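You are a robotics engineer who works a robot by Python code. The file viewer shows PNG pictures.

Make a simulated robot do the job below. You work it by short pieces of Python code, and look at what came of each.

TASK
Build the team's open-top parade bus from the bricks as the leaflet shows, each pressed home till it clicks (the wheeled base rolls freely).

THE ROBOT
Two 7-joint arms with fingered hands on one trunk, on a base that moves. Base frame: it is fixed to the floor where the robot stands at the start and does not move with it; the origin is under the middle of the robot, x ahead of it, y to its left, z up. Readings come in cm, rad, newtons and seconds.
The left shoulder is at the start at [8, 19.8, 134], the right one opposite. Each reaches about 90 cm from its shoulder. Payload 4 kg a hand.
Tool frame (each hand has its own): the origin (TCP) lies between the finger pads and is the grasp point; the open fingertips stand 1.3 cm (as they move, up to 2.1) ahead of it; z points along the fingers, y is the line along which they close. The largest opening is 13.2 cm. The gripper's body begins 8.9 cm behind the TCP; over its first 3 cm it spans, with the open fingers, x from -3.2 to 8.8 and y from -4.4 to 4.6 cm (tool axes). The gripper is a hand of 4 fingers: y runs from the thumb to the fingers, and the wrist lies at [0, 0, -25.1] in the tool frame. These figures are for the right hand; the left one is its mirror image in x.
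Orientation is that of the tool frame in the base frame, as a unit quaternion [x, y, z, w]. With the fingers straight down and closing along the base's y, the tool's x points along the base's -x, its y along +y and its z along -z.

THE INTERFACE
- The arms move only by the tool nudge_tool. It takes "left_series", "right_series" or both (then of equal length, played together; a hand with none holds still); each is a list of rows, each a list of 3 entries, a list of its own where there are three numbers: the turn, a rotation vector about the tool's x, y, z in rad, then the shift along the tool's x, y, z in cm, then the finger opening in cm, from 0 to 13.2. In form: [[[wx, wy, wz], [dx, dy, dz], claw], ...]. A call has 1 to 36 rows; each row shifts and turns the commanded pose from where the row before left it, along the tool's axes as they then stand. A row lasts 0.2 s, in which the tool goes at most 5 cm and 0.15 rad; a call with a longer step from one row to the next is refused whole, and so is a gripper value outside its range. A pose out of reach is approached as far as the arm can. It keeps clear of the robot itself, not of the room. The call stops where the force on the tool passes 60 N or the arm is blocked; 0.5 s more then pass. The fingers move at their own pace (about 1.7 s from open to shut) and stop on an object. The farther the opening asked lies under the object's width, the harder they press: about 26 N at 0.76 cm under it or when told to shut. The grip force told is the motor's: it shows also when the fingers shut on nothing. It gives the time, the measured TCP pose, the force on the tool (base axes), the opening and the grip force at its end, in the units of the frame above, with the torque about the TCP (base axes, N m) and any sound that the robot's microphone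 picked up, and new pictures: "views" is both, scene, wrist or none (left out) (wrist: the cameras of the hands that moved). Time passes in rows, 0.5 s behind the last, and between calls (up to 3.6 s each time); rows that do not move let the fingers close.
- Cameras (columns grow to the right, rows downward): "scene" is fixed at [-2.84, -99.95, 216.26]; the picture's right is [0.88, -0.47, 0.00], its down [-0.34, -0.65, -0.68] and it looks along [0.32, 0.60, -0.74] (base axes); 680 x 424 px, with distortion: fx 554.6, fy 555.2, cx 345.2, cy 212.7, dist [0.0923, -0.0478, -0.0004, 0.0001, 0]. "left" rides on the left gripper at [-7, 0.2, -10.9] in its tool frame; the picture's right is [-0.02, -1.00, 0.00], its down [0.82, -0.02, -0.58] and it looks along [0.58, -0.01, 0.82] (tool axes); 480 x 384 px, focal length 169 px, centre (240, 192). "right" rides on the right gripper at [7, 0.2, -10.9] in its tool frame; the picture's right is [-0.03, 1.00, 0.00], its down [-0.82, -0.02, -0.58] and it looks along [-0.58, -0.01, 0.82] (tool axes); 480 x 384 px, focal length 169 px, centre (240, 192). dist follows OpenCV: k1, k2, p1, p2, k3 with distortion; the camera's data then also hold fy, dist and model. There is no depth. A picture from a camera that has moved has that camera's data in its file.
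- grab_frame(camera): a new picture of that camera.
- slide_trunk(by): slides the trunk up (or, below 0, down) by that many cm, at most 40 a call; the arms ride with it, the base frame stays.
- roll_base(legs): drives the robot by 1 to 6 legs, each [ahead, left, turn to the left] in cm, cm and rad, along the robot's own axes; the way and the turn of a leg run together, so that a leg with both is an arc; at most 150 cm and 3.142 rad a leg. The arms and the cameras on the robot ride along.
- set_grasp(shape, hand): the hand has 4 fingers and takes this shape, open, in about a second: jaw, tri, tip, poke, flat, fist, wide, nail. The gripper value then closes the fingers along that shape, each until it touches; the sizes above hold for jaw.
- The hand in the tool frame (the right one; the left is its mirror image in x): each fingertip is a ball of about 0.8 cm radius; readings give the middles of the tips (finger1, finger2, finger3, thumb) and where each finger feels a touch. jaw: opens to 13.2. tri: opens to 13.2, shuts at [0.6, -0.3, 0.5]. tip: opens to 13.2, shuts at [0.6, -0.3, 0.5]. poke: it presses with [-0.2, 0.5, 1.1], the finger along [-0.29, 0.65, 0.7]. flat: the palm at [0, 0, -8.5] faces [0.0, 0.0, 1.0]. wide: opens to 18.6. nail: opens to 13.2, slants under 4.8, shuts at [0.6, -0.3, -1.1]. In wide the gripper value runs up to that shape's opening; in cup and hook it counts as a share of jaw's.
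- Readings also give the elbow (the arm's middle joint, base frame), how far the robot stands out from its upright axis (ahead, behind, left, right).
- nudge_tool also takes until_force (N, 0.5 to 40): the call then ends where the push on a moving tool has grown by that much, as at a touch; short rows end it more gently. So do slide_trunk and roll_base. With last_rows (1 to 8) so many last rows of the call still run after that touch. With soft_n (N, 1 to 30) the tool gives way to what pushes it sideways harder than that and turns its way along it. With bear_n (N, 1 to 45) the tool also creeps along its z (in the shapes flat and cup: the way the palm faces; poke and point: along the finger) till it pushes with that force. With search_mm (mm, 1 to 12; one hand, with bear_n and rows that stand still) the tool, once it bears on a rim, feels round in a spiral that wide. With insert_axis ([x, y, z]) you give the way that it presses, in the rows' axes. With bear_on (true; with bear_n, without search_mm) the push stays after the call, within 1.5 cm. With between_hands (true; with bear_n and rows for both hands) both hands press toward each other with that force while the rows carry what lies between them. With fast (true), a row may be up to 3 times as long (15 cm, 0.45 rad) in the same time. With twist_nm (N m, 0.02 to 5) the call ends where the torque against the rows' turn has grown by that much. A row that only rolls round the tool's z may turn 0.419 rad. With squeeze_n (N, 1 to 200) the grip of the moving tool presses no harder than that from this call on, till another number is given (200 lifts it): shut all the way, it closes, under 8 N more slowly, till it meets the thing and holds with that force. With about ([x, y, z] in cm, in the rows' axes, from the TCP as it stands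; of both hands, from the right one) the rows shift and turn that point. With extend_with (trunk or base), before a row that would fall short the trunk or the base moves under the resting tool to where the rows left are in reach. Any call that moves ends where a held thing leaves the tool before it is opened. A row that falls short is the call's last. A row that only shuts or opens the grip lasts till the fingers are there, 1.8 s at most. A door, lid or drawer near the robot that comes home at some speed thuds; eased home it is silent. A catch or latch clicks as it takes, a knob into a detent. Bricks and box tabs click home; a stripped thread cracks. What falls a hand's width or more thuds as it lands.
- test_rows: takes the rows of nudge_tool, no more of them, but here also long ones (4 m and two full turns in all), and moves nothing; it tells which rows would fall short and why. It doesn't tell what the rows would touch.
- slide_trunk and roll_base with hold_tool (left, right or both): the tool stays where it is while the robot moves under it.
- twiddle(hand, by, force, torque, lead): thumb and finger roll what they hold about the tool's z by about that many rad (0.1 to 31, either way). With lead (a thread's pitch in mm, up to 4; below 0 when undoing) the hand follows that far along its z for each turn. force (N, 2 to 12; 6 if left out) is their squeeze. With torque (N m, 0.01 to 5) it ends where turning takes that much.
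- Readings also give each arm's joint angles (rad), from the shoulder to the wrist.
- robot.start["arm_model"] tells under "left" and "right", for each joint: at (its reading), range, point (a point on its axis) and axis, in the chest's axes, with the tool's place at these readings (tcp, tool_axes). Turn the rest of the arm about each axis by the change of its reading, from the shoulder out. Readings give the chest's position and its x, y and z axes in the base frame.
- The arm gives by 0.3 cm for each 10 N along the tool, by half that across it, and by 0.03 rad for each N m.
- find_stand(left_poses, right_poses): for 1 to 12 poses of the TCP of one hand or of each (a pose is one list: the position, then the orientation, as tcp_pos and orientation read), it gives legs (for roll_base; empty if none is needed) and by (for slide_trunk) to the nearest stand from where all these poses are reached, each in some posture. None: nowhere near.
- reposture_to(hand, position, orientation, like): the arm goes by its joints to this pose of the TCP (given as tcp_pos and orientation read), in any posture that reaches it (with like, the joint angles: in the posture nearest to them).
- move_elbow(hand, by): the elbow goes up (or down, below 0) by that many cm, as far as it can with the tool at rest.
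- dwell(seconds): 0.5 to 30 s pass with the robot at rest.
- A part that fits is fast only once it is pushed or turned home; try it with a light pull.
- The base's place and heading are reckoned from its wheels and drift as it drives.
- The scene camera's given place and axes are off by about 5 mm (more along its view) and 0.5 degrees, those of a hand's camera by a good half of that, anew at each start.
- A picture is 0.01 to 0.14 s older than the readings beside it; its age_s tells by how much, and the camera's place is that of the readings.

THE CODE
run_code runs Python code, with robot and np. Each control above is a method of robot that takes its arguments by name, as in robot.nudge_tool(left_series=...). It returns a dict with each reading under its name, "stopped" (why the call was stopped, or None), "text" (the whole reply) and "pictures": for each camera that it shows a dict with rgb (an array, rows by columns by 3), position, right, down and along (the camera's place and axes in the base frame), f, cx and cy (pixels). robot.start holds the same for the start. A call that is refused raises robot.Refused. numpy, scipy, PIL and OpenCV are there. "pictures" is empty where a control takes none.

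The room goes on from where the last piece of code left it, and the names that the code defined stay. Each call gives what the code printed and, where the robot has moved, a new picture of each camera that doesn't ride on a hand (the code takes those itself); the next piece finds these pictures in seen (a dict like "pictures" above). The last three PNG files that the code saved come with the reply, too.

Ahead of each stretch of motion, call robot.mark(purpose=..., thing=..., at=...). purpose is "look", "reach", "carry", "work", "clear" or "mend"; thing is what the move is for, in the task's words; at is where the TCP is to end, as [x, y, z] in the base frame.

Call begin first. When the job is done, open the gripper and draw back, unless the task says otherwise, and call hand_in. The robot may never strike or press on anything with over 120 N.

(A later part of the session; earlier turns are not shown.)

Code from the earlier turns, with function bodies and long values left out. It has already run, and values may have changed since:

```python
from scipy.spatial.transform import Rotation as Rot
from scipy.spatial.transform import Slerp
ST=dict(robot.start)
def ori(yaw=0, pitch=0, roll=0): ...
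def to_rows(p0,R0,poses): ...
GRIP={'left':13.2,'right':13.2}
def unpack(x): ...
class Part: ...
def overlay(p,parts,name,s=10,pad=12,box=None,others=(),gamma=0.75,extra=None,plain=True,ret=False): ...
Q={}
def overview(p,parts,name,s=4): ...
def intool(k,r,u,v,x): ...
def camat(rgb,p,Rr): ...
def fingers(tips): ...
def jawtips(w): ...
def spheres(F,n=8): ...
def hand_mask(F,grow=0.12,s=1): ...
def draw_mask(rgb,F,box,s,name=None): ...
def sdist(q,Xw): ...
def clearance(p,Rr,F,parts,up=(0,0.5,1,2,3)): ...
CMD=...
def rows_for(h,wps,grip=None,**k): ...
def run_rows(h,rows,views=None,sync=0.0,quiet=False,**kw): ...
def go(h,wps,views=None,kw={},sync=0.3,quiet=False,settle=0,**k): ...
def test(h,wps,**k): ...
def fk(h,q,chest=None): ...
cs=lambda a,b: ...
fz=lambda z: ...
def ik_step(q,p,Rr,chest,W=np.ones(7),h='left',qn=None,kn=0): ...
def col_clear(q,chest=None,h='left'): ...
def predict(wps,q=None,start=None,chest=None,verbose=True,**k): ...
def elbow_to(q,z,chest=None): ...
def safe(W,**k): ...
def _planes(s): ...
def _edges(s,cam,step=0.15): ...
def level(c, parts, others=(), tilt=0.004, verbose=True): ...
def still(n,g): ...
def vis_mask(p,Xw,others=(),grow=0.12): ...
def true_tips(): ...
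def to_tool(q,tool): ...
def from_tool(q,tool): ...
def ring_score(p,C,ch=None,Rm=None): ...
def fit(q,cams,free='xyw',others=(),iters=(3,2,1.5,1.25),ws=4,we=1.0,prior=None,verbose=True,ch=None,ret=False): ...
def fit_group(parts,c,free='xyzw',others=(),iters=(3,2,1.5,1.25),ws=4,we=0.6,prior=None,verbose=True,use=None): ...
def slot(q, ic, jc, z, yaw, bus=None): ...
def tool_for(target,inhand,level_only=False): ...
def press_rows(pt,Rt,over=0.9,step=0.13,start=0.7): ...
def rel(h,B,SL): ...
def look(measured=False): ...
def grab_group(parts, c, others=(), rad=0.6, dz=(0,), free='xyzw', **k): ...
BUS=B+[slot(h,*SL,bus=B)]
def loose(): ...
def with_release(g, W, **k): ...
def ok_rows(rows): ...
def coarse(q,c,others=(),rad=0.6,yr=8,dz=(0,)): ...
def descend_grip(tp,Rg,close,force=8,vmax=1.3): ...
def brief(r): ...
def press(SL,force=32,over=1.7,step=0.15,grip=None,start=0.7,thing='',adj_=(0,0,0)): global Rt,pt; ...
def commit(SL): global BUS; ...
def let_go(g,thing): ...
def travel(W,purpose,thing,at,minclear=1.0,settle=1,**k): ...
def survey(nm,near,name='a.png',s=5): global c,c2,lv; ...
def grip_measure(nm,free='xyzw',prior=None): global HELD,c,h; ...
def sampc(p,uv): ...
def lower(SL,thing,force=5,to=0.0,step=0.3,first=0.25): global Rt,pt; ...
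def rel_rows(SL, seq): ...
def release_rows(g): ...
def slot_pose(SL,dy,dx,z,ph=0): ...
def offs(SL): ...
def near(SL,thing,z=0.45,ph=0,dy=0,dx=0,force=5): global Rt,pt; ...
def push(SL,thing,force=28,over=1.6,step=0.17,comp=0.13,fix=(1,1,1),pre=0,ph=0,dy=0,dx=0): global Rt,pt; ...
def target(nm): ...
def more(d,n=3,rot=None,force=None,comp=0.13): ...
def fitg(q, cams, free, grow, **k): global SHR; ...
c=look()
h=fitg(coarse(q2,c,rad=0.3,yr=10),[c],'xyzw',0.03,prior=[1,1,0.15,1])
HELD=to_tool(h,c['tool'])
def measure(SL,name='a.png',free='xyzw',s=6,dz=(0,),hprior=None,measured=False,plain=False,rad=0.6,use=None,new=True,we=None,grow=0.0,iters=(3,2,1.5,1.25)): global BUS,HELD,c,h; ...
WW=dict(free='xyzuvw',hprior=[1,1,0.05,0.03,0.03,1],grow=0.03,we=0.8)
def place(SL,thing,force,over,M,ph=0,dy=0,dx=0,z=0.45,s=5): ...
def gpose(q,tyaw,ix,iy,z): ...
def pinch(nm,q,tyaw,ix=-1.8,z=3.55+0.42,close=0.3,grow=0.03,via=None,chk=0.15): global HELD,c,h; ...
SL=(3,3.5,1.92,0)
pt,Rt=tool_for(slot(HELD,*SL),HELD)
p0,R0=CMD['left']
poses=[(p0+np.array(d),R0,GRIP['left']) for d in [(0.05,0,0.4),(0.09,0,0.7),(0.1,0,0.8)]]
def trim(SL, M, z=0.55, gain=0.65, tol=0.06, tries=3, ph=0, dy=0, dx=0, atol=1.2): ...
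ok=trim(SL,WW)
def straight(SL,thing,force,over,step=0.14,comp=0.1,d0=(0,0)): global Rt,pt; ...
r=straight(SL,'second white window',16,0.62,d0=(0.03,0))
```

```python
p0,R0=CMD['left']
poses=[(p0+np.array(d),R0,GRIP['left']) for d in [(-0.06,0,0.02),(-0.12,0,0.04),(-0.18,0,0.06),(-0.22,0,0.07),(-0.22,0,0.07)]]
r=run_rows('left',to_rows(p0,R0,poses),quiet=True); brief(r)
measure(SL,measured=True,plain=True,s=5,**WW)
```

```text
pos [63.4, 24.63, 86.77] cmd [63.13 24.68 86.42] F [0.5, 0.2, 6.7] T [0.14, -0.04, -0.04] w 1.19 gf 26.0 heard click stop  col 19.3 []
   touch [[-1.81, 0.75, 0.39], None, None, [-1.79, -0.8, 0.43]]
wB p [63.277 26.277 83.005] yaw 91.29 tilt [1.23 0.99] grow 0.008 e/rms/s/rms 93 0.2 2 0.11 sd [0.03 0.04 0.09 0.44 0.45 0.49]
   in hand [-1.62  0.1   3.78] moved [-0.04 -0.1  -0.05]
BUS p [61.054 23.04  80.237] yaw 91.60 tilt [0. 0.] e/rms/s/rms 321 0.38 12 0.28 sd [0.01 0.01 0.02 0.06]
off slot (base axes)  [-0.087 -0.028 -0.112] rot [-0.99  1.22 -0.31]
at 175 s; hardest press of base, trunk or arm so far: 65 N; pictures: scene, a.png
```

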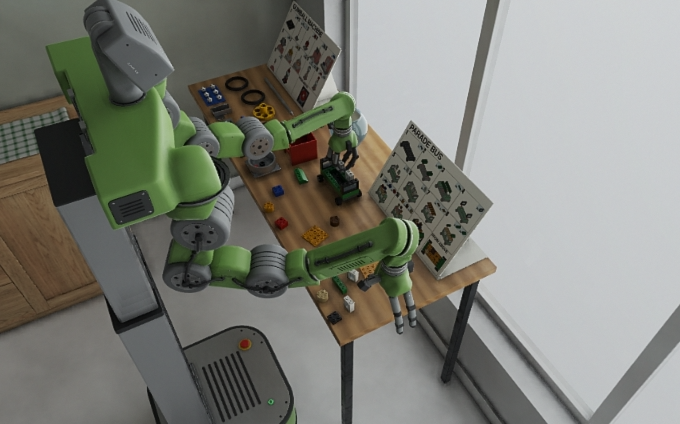

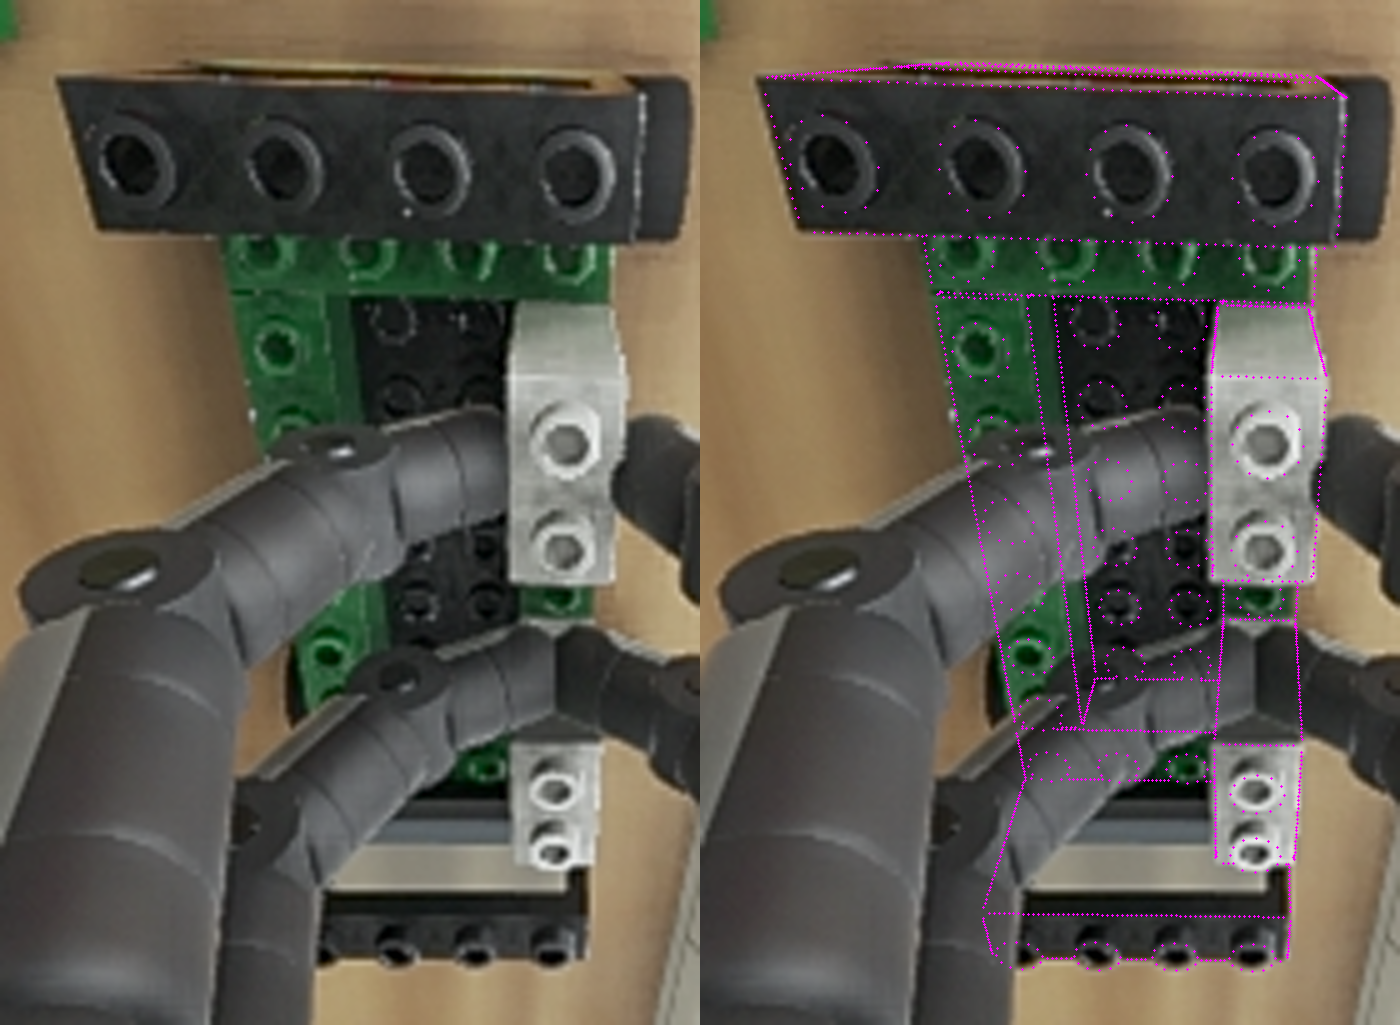

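```python
import inspect
commit(SL)
pt=np.array([63.3,24.68,86.97])
r=let_go(2.5,'second white window')
print(r['left_fingertips'], r['left_joint angles'])
sc=robot.grab_frame(camera='scene')['pictures']['scene']
from PIL import Image
Image.fromarray(sc['rgb']).resize((1360,848),Image.BICUBIC).save('a.png')
c=look(True); Image.fromarray(c['rgb']).resize((1200,960),Image.BICUBIC).save('b.png')
for k in Q: print(k,Q[k].p.round(2),round(Q[k].yaw,1),Q[k].n,Q[k].m,Q[k].H,Q[k].kind)
```

```text
pos [63.37, 24.81, 86.66] cmd [63.3  24.68 86.79] F [-0.4, 0.7, -0.2] T [0.01, 0.03, 0.03] w 2.44 gf 0.1 heard None stop  col 19.3 []
[[-1.8, 1.97, 0.55], [1.82, 1.91, 0.54], [1.75, -1.89, 0.55], [-1.76, -2.02, 0.51]] [0.087, 0.522, 0.483, 0.644, 0.665, -2.016, -2.529]
gA [35.47 33.25 77.97] 99.4 4 2 1.92 box
gB [41.47 24.67 77.97] 93.1 4 2 1.92 box
l6A [46.41 29.7  77.97] 85.3 6 1 1.92 box
l6B [40.17 -3.72 77.97] 67.8 6 1 1.92 box
kA [51.03 20.7  77.97] 83.9 4 1 3.84 box
kB [46.5  18.83 77.97] 81.9 4 1 3.84 box
blue [41.41 31.47 77.97] 88.8 2 2 1.92 box
p4 [43.99  7.36 77.97] 108.5 4 4 0.64 box
p6 [ 53.62 -11.47  77.97] 83.3 6 4 0.64 box
l4 [ 41.92 -13.63  77.97] 93.8 4 1 1.92 box
brown [52.26  9.38 77.97] 75.4 2 2 1.92 round
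slope [51.62 34.43 77.97] -96.7 4 2 1.92 slope
oran [35.5  25.68 77.97] 15.0 2 2 1.92 round
red [36.34 16.9  77.97] 16.1 2 2 1.92 box
wA [36.49  5.99 77.97] 60.2 2 1 3.84 box
wB [34.82 -6.93 77.97] 85.1 2 1 3.84 box
wC [ 46.77 -13.12  77.97] 116.7 2 1 3.84 box
wD [ 40.51 -21.37  77.97] -81.3 2 1 3.84 box
tan [ 35.56 -14.94  77.97] -79.5 2 2 1.92 round
kp [ 35.14 -22.66  77.97] -81.3 2 2 0.64 box
at 177 s; hardest press of base, trunk or arm so far: 65 N; pictures: scene, a.png, b.png
```

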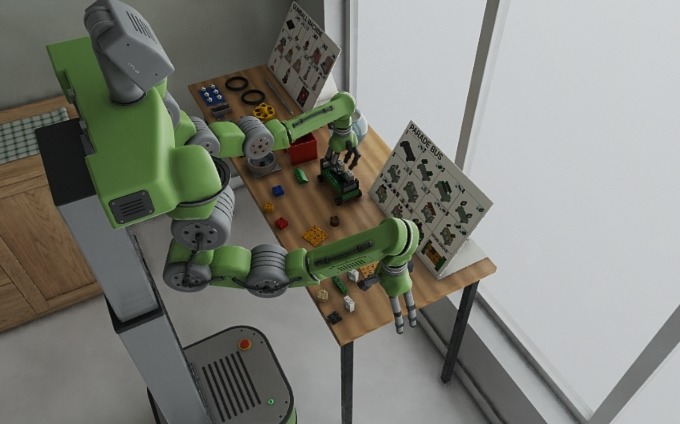

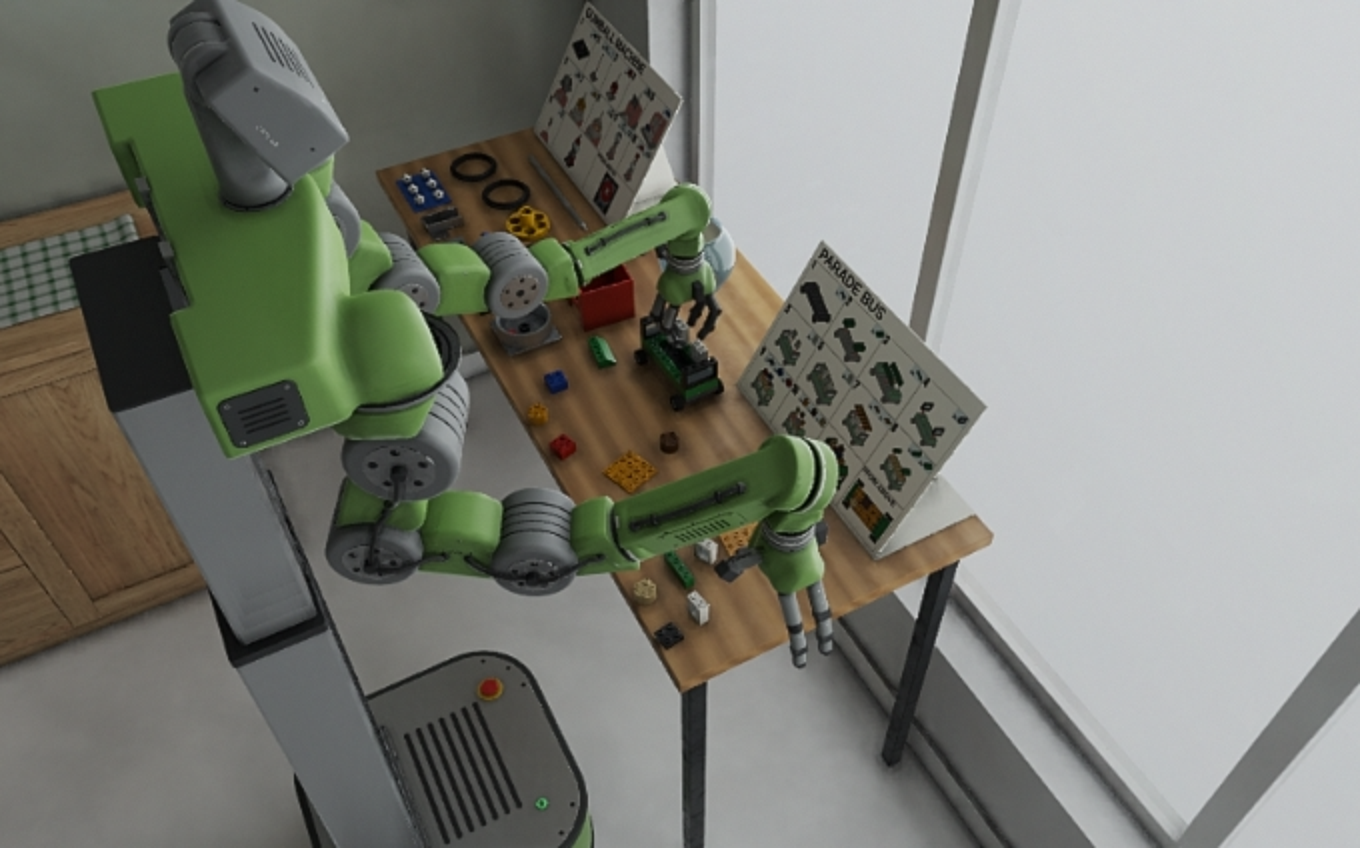

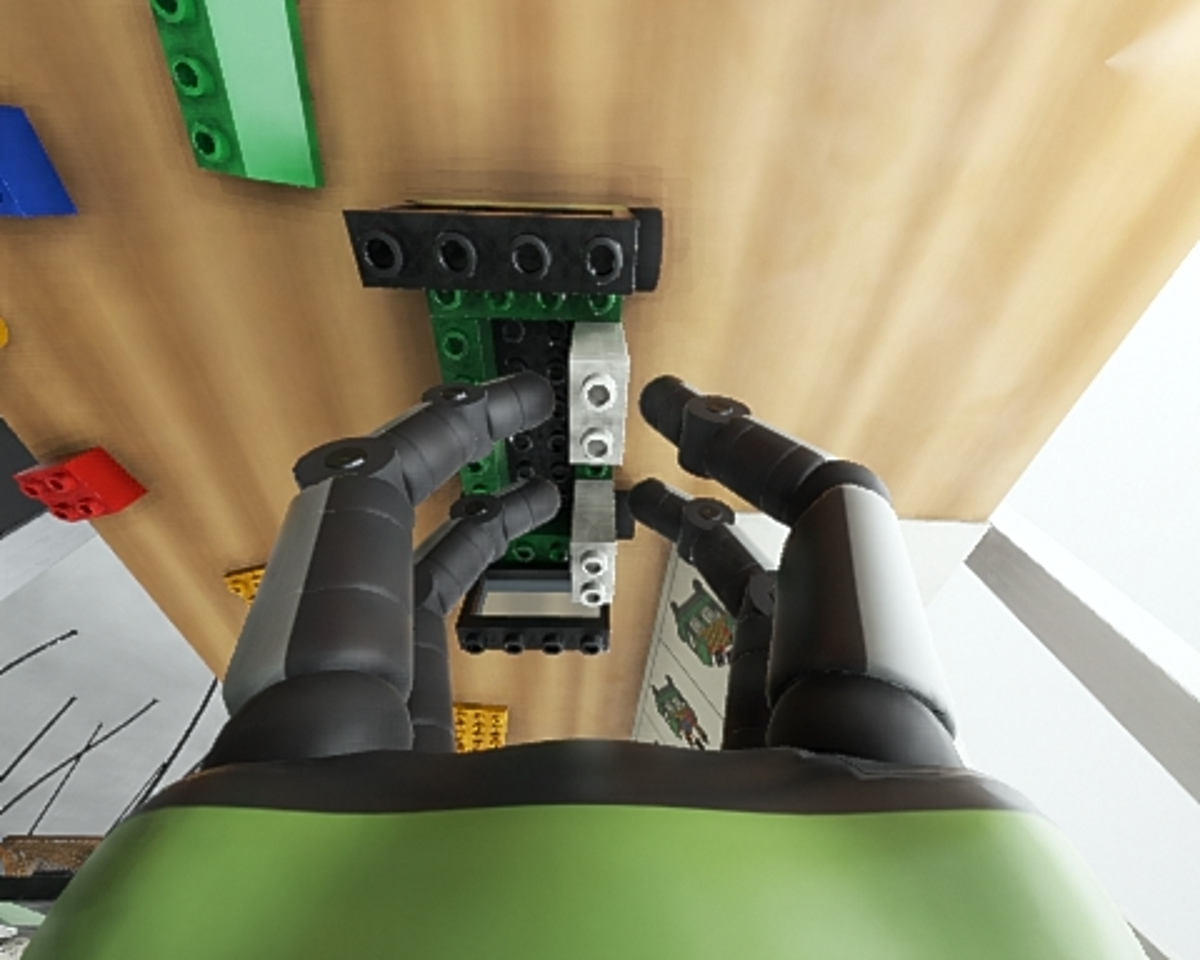

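```python
p0,R0=CMD['left']
tp,Rg=gpose(Q['wD'],-261.3,-1.8,0.03,3.97)
print(tp, clearance(tp,Rg,fingers(jawtips(3.0)),[o for o in loose()]))
hov=tp+[0,0,2.7]
W=[(p0+[0,0,4.4],R0),(np.array([52,2,91.5]),ori(-265)),(hov+[0,0,2.6],Rg),(hov,Rg)]
r=travel(W,'reach','third white window',tp,grip=(3.0,4),vmax=3.8)
survey('wD',['p6','l4','tan','wC','kp'],s=5)
Image.fromarray(c['rgb']).resize((1200,960),Image.BICUBIC).save('b.png')
```

```text
[ 40.81339981 -23.14065746  81.94      ] {'wD': 0.67, 'kp': 2.25, 'l4': 3.68, 'tan': 5.08}
q [-0.92  0.43  0.62  0.53  0.62 -1.92 -1.45] min column clearance 9.4 err 0.000 max dq 0.10
pos [40.88, -23.27, 84.53] cmd [ 40.83 -23.18  84.61] F [-0.1, 0.3, -0.1] T [0.04, -0.03, 0.05] w 2.95 gf 0.0 heard None stop  col 11.8 []
level dz -0.023 tilt [-0.0021 -0.0006] sd [0.0279 0.0022 0.0015] studs 27 rms 0.09
wD p [ 40.577 -21.746  77.97 ] yaw -80.00 tilt [0. 0.] grow 0.030 e/rms/s/rms 109 0.15 2 0.15 sd [0.01 0.01 0.43]
   wD shift [ 0.07 -0.38] 1.3;   p6 shift [-0.21 -0.02] -0.1;   l4 shift [-0.24 -0.02] 0.0;   tan shift [-0.26 -0.18] -0.6;   wC shift [-0.22 -0.02] -0.5;   kp shift [ 0.01 -0.3 ] 0.0;
at 181 s; hardest press of base, trunk or arm so far: 65 N; pictures: scene, a.png, b.png
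```

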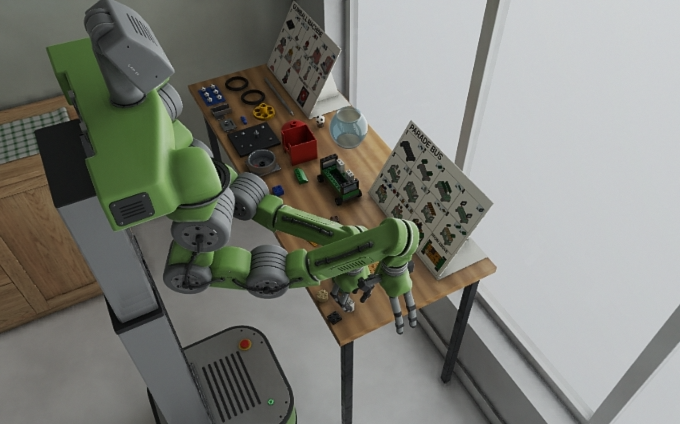

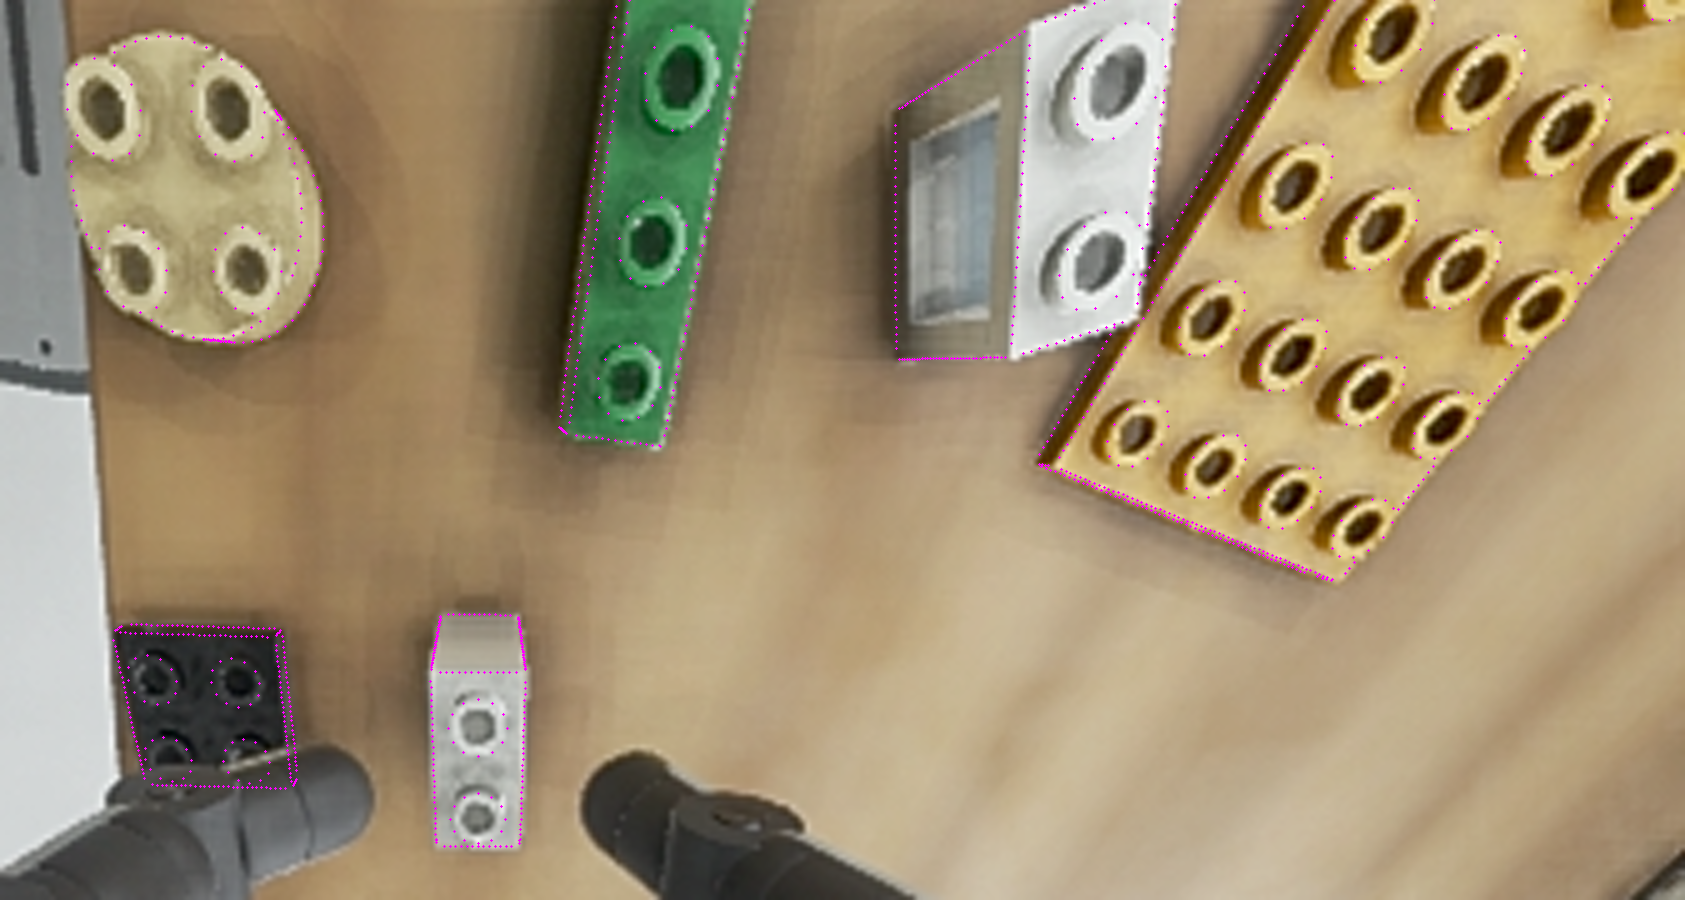

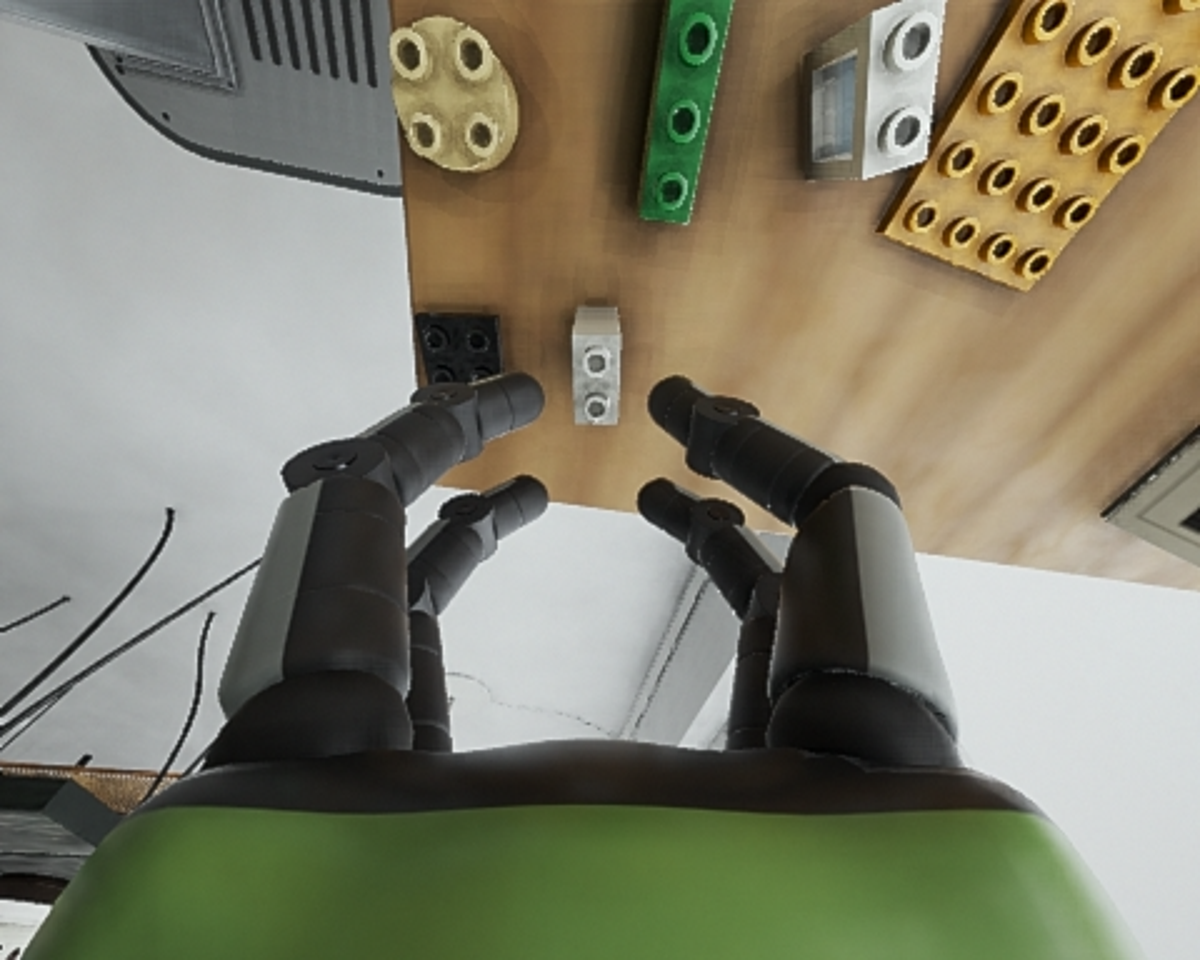

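```python
q=target('wD')
pinch('wD',q,q.yaw-180)
print(ST['left_fingertips'])
```

```text
wD p [ 40.572 -21.706  77.993] yaw -79.91 tilt [0. 0.] grow 0.028 e/rms/s/rms 109 0.1 2 0.09 sd [0.01 0.01 0.53]
   before closing [-1.78  0.15  3.97] -0.1
pos [41.05, -23.34, 81.81] cmd [ 40.8  -23.49  81.96] F [-1.1, 0.3, -0.3] T [0.0, -0.01, 0.0] w 0.86 gf 22.3 heard None stop  col 12.1 []
   touch [[-1.8, 0.1, 0.13], None, None, [-1.75, -0.11, 0.13]]
wD p [ 40.383 -21.891  78.266] yaw -85.09 tilt [0. 0.] grow 0.021 e/rms/s/rms 52 0.31 0 0 sd [0.03 0.14 0.28 0.73]
   in hand [-1.65  0.13  3.7 ]
[[-1.81, 0.6, 0.1], [1.83, 0.51, 0.28], [1.81, -0.48, 0.13], [-1.84, -0.59, 0.15]]
at 184 s; hardest press of base, trunk or arm so far: 65 N; pictures: scene, b.png
```

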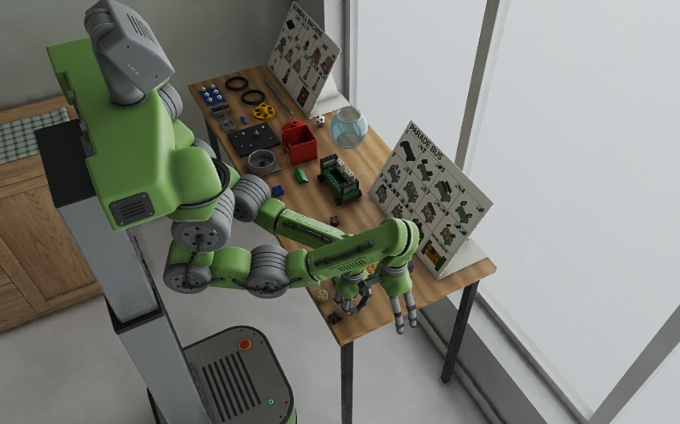

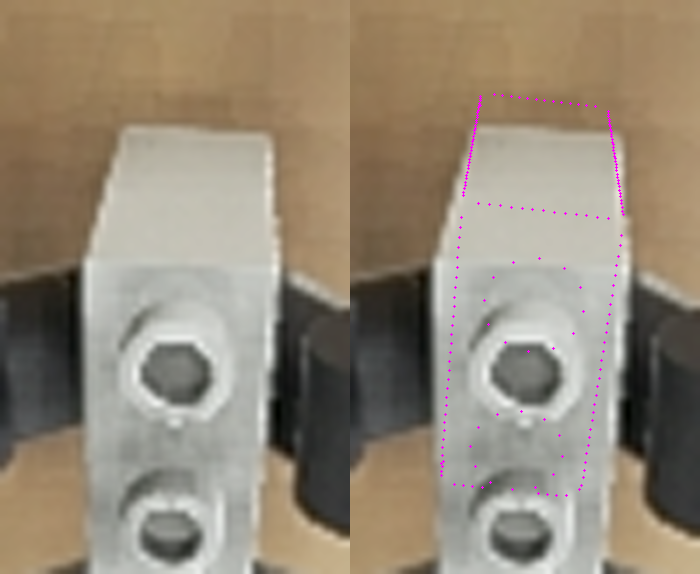

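```python
c=look(True); Image.fromarray(c['rgb']).resize((1440,1152),Image.BICUBIC).crop((420,250,1020,750)).resize((1200,1000),Image.BICUBIC).save('a.png')
best=[]
for dz in (0.2,0.5,0.8,1.1):
  for dx in (-0.3,0,0.3,0.6):
    t=HELD.copy(); t.p=np.array([-1.8+dx,0.0,3.97-dz]); t.R=to_tool(q,c['tool']).R
    try:
        f_=fitg(from_tool(t,c['tool']),[c],'xyzuvw',0.03,prior=[1,1,1,0.1,0.1,1],we=0.8)
    except Exception as e: print(e)
```

```text
wD p [ 41.072 -21.666  77.801] yaw -73.22 tilt [-3.03  2.71] grow 0.008 e/rms/s/rms 67 0.16 0 0 sd [0.04 0.12 0.3  1.64 0.74 1.94]
wD p [ 40.858 -21.565  78.427] yaw -78.57 tilt [-1.8  -0.36] grow -0.000 e/rms/s/rms 57 0.21 0 0 sd [0.06 0.11 0.26 1.96 1.   0.79]
wD p [ 40.974 -22.033  78.401] yaw -79.23 tilt [-4.09  7.32] grow 0.016 e/rms/s/rms 61 0.26 0 0 sd [0.06 0.15 0.39 1.33 0.94 0.75]
wD p [ 41.173 -22.174  77.55 ] yaw -76.93 tilt [-4.28 -2.99] grow 0.008 e/rms/s/rms 63 0.25 0 0 sd [0.05 0.11 0.37 2.92 0.93 1.06]
wD p [ 41.068 -21.664  77.806] yaw -73.22 tilt [-3.02  2.85] grow 0.006 e/rms/s/rms 67 0.15 0 0 sd [0.04 0.12 0.29 1.66 0.66 1.54]
wD p [ 40.887 -21.497  78.599] yaw -78.63 tilt [-2.67 -3.27] grow 0.010 e/rms/s/rms 58 0.19 1 0.45 sd [0.05 0.12 0.31 1.93 0.84 0.61]
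wD p [ 40.923 -22.14   78.143] yaw -79.84 tilt [-2.96  6.72] grow 0.048 e/rms/s/rms 65 0.26 0 0 sd [0.06 0.22 0.59 1.82 0.91 0.93]
wD p [ 40.788 -21.992  78.565] yaw -79.46 tilt [-0.96  6.55] grow 0.003 e/rms/s/rms 55 0.26 0 0 sd [0.06 0.1  0.27 1.27 0.89 0.85]
wD p [ 40.848 -21.549  78.472] yaw -78.80 tilt [-1.74 -0.67] grow -0.001 e/rms/s/rms 58 0.23 0 0 sd [0.06 0.11 0.26 2.   0.98 0.84]
wD p [ 40.864 -21.499  78.637] yaw -78.95 tilt [-2.36 -2.83] grow 0.007 e/rms/s/rms 60 0.25 1 0.45 sd [0.05 0.11 0.28 1.8  0.82 0.61]
wD p [ 40.909 -21.917  78.762] yaw -79.94 tilt [-3.51  4.35] grow 0.008 e/rms/s/rms 39 0.21 1 0.35 sd [0.08 0.11 0.31 1.35 1.29 1.17]
wD p [ 40.751 -21.592  79.884] yaw -80.82 tilt [-1.84  0.41] grow -0.003 e/rms/s/rms 103 0.18 2 0.19 sd [0.03 0.04 0.07 0.37 0.4  0.42]
wD p [ 40.779 -21.524  78.689] yaw -82.44 tilt [-2.5  -2.36] grow 0.002 e/rms/s/rms 57 0.26 1 0.02 sd [0.05 0.1  0.26 1.79 0.85 0.76]
wD p [ 40.875 -21.493  78.644] yaw -78.84 tilt [-2.58 -2.88] grow 0.006 e/rms/s/rms 58 0.22 1 0.44 sd [0.05 0.11 0.28 1.8  0.84 0.61]
wD p [ 40.75  -21.589  79.891] yaw -80.83 tilt [-1.83  0.44] grow -0.004 e/rms/s/rms 103 0.18 2 0.18 sd [0.03 0.04 0.07 0.37 0.4  0.42]
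wD p [ 40.752 -21.593  79.88 ] yaw -80.82 tilt [-1.85  0.4 ] grow -0.003 e/rms/s/rms 103 0.18 2 0.2 sd [0.03 0.04 0.07 0.37 0.4  0.42]
at 184 s; hardest press of base, trunk or arm so far: 65 N; pictures: a.png
```

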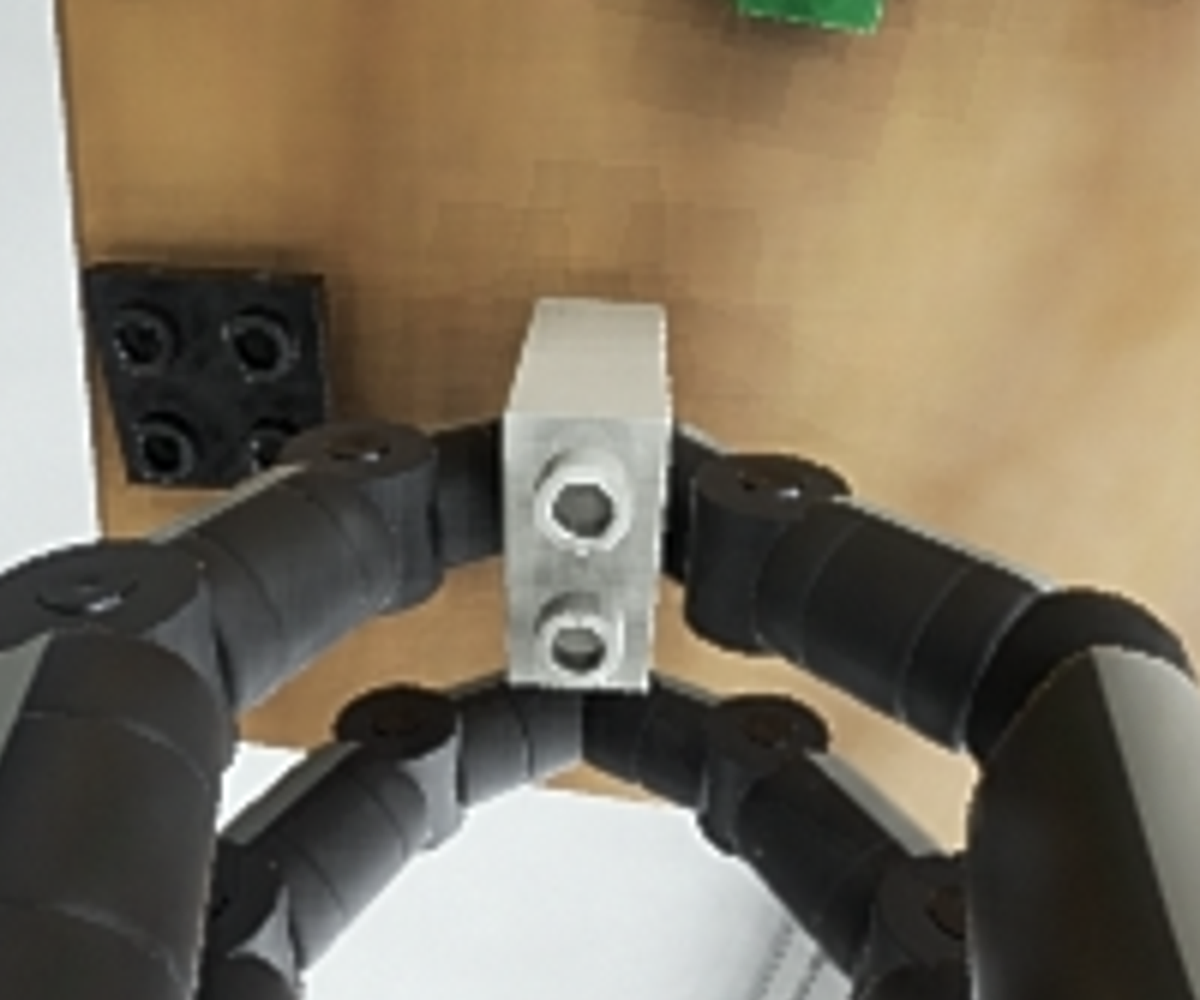

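```python
t=HELD.copy(); t.p=np.array([-1.5,0.0,2.3]); t.R=to_tool(q,c['tool']).R
h=fitg(from_tool(t,c['tool']),[c],'xyzuvw',0.03,prior=[1,1,1,0.1,0.1,1],we=0.8); HELD=to_tool(h,c['tool']); print(HELD.p)
p0,R0=CMD['left']
robot.mark(purpose='mend',thing='third white window',at=list(p0+[0,0,-1.95]))
poses=[(p0+[0,0,-d],R0,GRIP['left']) for d in (0.5,1.0,1.35,1.6,1.8,1.95,2.05)]
r=run_rows('left',to_rows(p0,R0,poses),until_force=3,quiet=True); brief(r)
c=look(True); h=fitg(from_tool(HELD,c['tool']),[c],'xyzuvw',0.03,prior=[1,1,0.3,0.1,0.1,1],we=0.8); overlay(c,[h],'b.png',s=6)
```

```text
wD p [ 40.751 -21.588  79.891] yaw -80.81 tilt [-1.85  0.42] grow -0.004 e/rms/s/rms 103 0.18 2 0.19 sd [0.03 0.04 0.07 0.37 0.4  0.42]
[-1.77722037 -0.00830605  1.91822273]
pos [40.96, -23.62, 80.0] cmd [ 40.96 -23.62  80.  ] F [-0.7, 0.8, 0.1] T [0.03, 0.03, 0.0] w 0.7 gf 12.9 heard None stop stopped in row 7 (left hand): the force on the tool changed by as much col 12.5 []
   touch [[-1.8, 0.1, 0.16], None, None, [-1.84, -0.18, 0.25]]
wD p [ 40.608 -21.869  77.989] yaw -81.15 tilt [0.5  0.53] grow -0.001 e/rms/s/rms 100 0.14 2 0.1 sd [0.03 0.04 0.07 0.33 0.4  0.42]
at 187 s; hardest press of base, trunk or arm so far: 65 N; pictures: scene, b.png
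```

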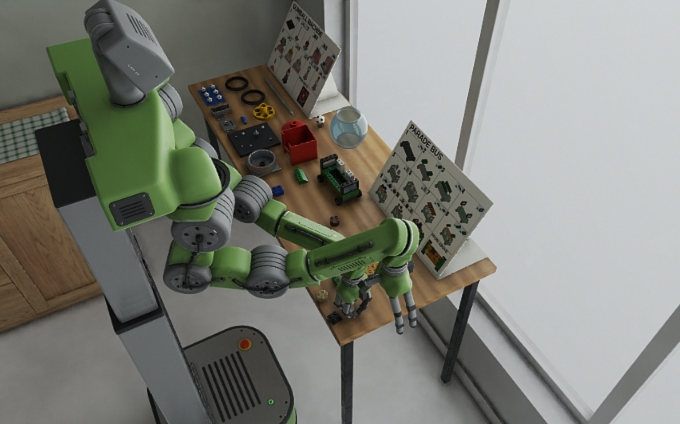

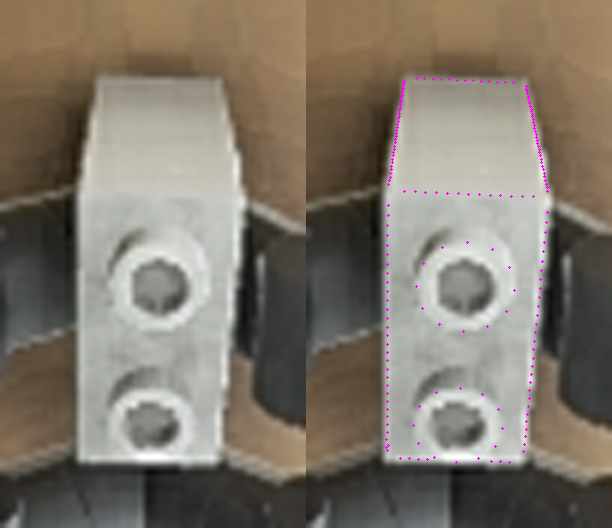

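```python
r=run_rows('left',still(1,2.7),quiet=True); brief(r)
c=look(True); q=fitg(h,[c],'xyw',0.0,we=0.8); print(to_tool(q,c['tool']).p.round(2))
tp,Rg=gpose(q,q.yaw-180,-1.8,0.03,4.1); p0,R0=CMD['left']; print(tp-p0)
sl=Slerp([0,1],Rot.concatenate([R0,Rg]))
r=run_rows('left',to_rows(p0,R0,[(p0+(tp-p0)*s_,sl(s_),2.7) for s_ in (0.3,0.7,0.95,1)]),quiet=True); brief(r)
c=look(True); q2=fitg(q,[c],'xyzw',0.0,we=0.8,prior=[1,1,0.2,1]); print(to_tool(q2,c['tool']).p.round(2), ST['left_fingertips'])
```

```text
pos [40.87, -23.47, 79.96] cmd [ 40.96 -23.62  80.  ] F [0.3, 0.2, -0.1] T [0.0, -0.01, -0.02] w 2.74 gf 0.0 heard None stop  col 12.4 []
wD p [ 40.513 -21.719  77.989] yaw -81.15 tilt [0.5  0.53] grow 0.022 e/rms/s/rms 104 0.15 2 0.15 sd [0.01 0.01 0.33]
[-1.79  0.05  1.97]
[-0.14056311  0.12704497  2.08906609]
pos [40.71, -23.38, 82.13] cmd [ 40.82 -23.49  82.09] F [0.5, -0.1, -0.1] T [-0.03, 0.01, -0.03] w 2.77 gf 0.1 heard None stop  col 12.1 []
wD p [ 40.484 -21.688  78.105] yaw -80.83 tilt [0.5  0.53] grow 0.018 e/rms/s/rms 107 0.12 2 0.09 sd [0.01 0.05 0.11 0.37]
[-1.7  -0.03  4.03] [[-1.84, 2.1, 0.5], [1.79, 2.16, 0.51], [1.84, -2.14, 0.53], [-1.8, -2.07, 0.42]]
at 189 s; hardest press of base, trunk or arm so far: 65 N; pictures: scene
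```

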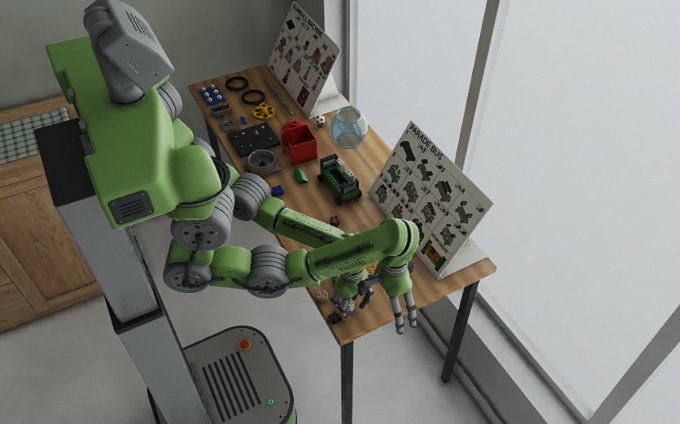

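```python
r=run_rows('left',still(1,0.3),quiet=True); brief(r)
c=look(True); h=fitg(q2,[c],'xyzuvw',0.03,we=0.8,prior=[1,1,0.15,0.05,0.05,1]); HELD=to_tool(h,c['tool']); print(HELD.p.round(2), ST['left_fingertips'])
overlay(c,[h],'b.png',s=7)
```

```text
pos [40.57, -23.18, 82.03] cmd [ 40.82 -23.49  82.09] F [0.0, 0.5, 0.1] T [0.01, 0.01, 0.04] w 1.09 gf 25.2 heard None stop  col 12.0 []
   touch [[-1.7, 0.84, 0.48], None, None, [-1.79, -0.68, 0.46]]
wD p [ 40.468 -21.536  78.069] yaw -75.40 tilt [-2.1  -0.45] grow 0.002 e/rms/s/rms 100 0.22 1 0.02 sd [0.02 0.07 0.15 0.56 0.33 0.75]
[-1.63 -0.14  3.96] [[-1.76, 1.3, 0.48], [1.75, 0.49, 0.23], [1.77, -0.64, 0.22], [-1.82, -1.2, 0.41]]
at 191 s; hardest press of base, trunk or arm so far: 65 N; pictures: scene, b.png
```

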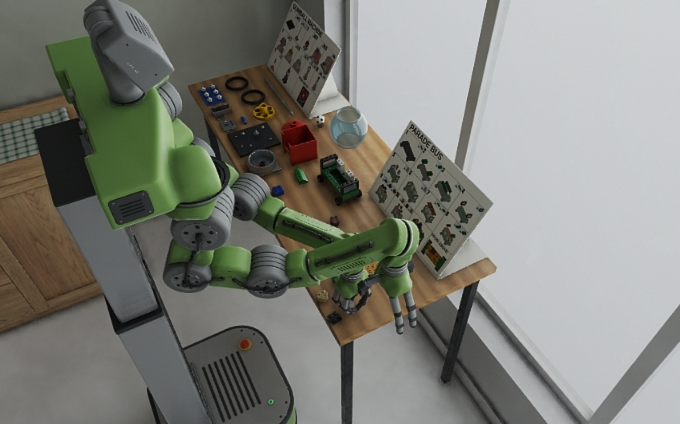

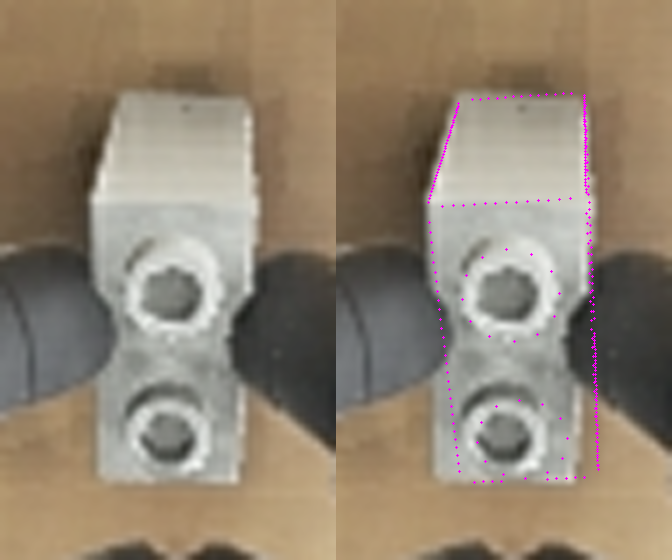

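```python
res=[]
for dy in (-0.1,0,0.1):
  for yw in (-3,-1,1):
    t=to_tool(q2,c['tool']); t.p=np.array([-1.75,dy+0.05,3.98]); w=from_tool(t,c['tool']); w.R=Rot.from_euler('z',yw,degrees=True)*w.R
    f_=fitg(w,[c],'xyzuvw',0.03,we=0.8,prior=[1,1,0.15,0.05,0.05,1]); res.append(f_)
```

```text
wD p [ 40.293 -21.605  78.004] yaw -81.02 tilt [-0.96 -0.14] grow -0.002 e/rms/s/rms 85 0.16 2 0.08 sd [0.03 0.05 0.09 0.41 0.49 0.49]
wD p [ 40.293 -21.605  78.002] yaw -81.01 tilt [-0.95 -0.15] grow -0.002 e/rms/s/rms 85 0.16 2 0.08 sd [0.03 0.05 0.09 0.41 0.49 0.49]
wD p [ 40.294 -21.603  78.009] yaw -81.04 tilt [-0.97 -0.13] grow -0.002 e/rms/s/rms 85 0.16 2 0.08 sd [0.03 0.05 0.09 0.41 0.49 0.49]
wD p [ 40.294 -21.605  78.007] yaw -81.02 tilt [-0.97 -0.11] grow -0.001 e/rms/s/rms 85 0.16 2 0.08 sd [0.03 0.05 0.09 0.41 0.49 0.49]
wD p [ 40.294 -21.604  78.004] yaw -81.02 tilt [-0.96 -0.15] grow -0.001 e/rms/s/rms 85 0.16 2 0.08 sd [0.03 0.05 0.09 0.41 0.49 0.49]
wD p [ 40.294 -21.604  78.004] yaw -81.01 tilt [-0.96 -0.16] grow -0.002 e/rms/s/rms 85 0.15 2 0.08 sd [0.03 0.05 0.09 0.41 0.49 0.49]
wD p [ 40.294 -21.605  78.001] yaw -81.02 tilt [-0.97 -0.16] grow -0.001 e/rms/s/rms 85 0.15 2 0.08 sd [0.03 0.05 0.09 0.4  0.49 0.49]
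wD p [ 40.293 -21.602  78.009] yaw -81.01 tilt [-0.96 -0.15] grow -0.002 e/rms/s/rms 85 0.16 2 0.08 sd [0.03 0.05 0.09 0.41 0.49 0.49]
wD p [ 40.294 -21.602  78.01 ] yaw -81.01 tilt [-0.96 -0.12] grow -0.002 e/rms/s/rms 85 0.16 2 0.08 sd [0.03 0.05 0.09 0.41 0.49 0.49]
at 191 s; hardest press of base, trunk or arm so far: 65 N; pictures: none, as the robot has not moved
```

```python
h=res[4]; HELD=to_tool(h,c['tool']); print(HELD.p.round(2))
SL=(3,0.5,1.92,180)
pt,Rt=slot_pose(SL,0,0,0); print(pt,Rt.as_euler('zyx',degrees=True), (Rt*ori(-268.4).inv()).as_rotvec(degrees=True))
print('closed',clearance(pt,Rt,fingers(ST['left_fingertips']),BUS,up=(-0.2,0,0.5,1,2,3)))
print('open',clearance(pt,Rt,fingers(jawtips(2.2)),BUS,up=(-0.2,0,0.5,1,2,3)))
p0,R0=CMD['left']
W=[(p0+[0,0,5.5],R0),(np.array([50,2,92.5]),ori(-265)),(pt+[0,0,6.0],Rt),(pt+[0,0,1.15],Rt)]
r=travel(W,'carry','third white window',pt,vmax=3.6)
measure(SL,'a.png',**WW)
```

```text
[-1.59  0.04  4.03]
[58.70514865 24.57497237 87.14199806] [  88.50185485   -0.84575688 -179.91080713] [ 0.08843948  0.84583576 -0.10119468]
closed {'wA': 1.14, 'wB': 1.31, 'kA': 2.17, 'l6B': 2.25}
open {'wB': 0.73, 'wA': 0.87, 'kA': 2.19, 'l6B': 2.38}
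q [ 0.1   0.28  0.72  0.74  0.77 -2.2  -2.44] min column clearance 8.2 err 0.000 max dq 0.11
pos [58.58, 24.79, 88.51] cmd [58.67 24.64 88.36] F [-0.5, 0.3, 0.8] T [-0.01, -0.03, 0.0] w 1.05 gf 25.5 heard None stop  col 15.1 []
   touch [[-1.79, 0.88, 0.43], None, None, [-1.86, -0.73, 0.43]]
wD p [58.479 26.2   84.331] yaw -89.47 tilt [0.23 0.25] grow 0.007 e/rms/s/rms 86 0.15 2 0.08 sd [0.03 0.03 0.05 0.37 0.5  0.5 ]
   in hand [-1.56  0.09  4.03] moved [0.03 0.05 0.  ]
BUS p [61.082 23.047 80.093] yaw 91.48 tilt [0. 0.] e/rms/s/rms 334 0.39 11 0.3 sd [0.01 0.01 0.02 0.07]
off slot (base axes)  [-0.121  0.016  1.359] rot [-0.25  0.23 -0.95]
at 196 s; hardest press of base, trunk or arm so far: 65 N; pictures: scene, a.png
```

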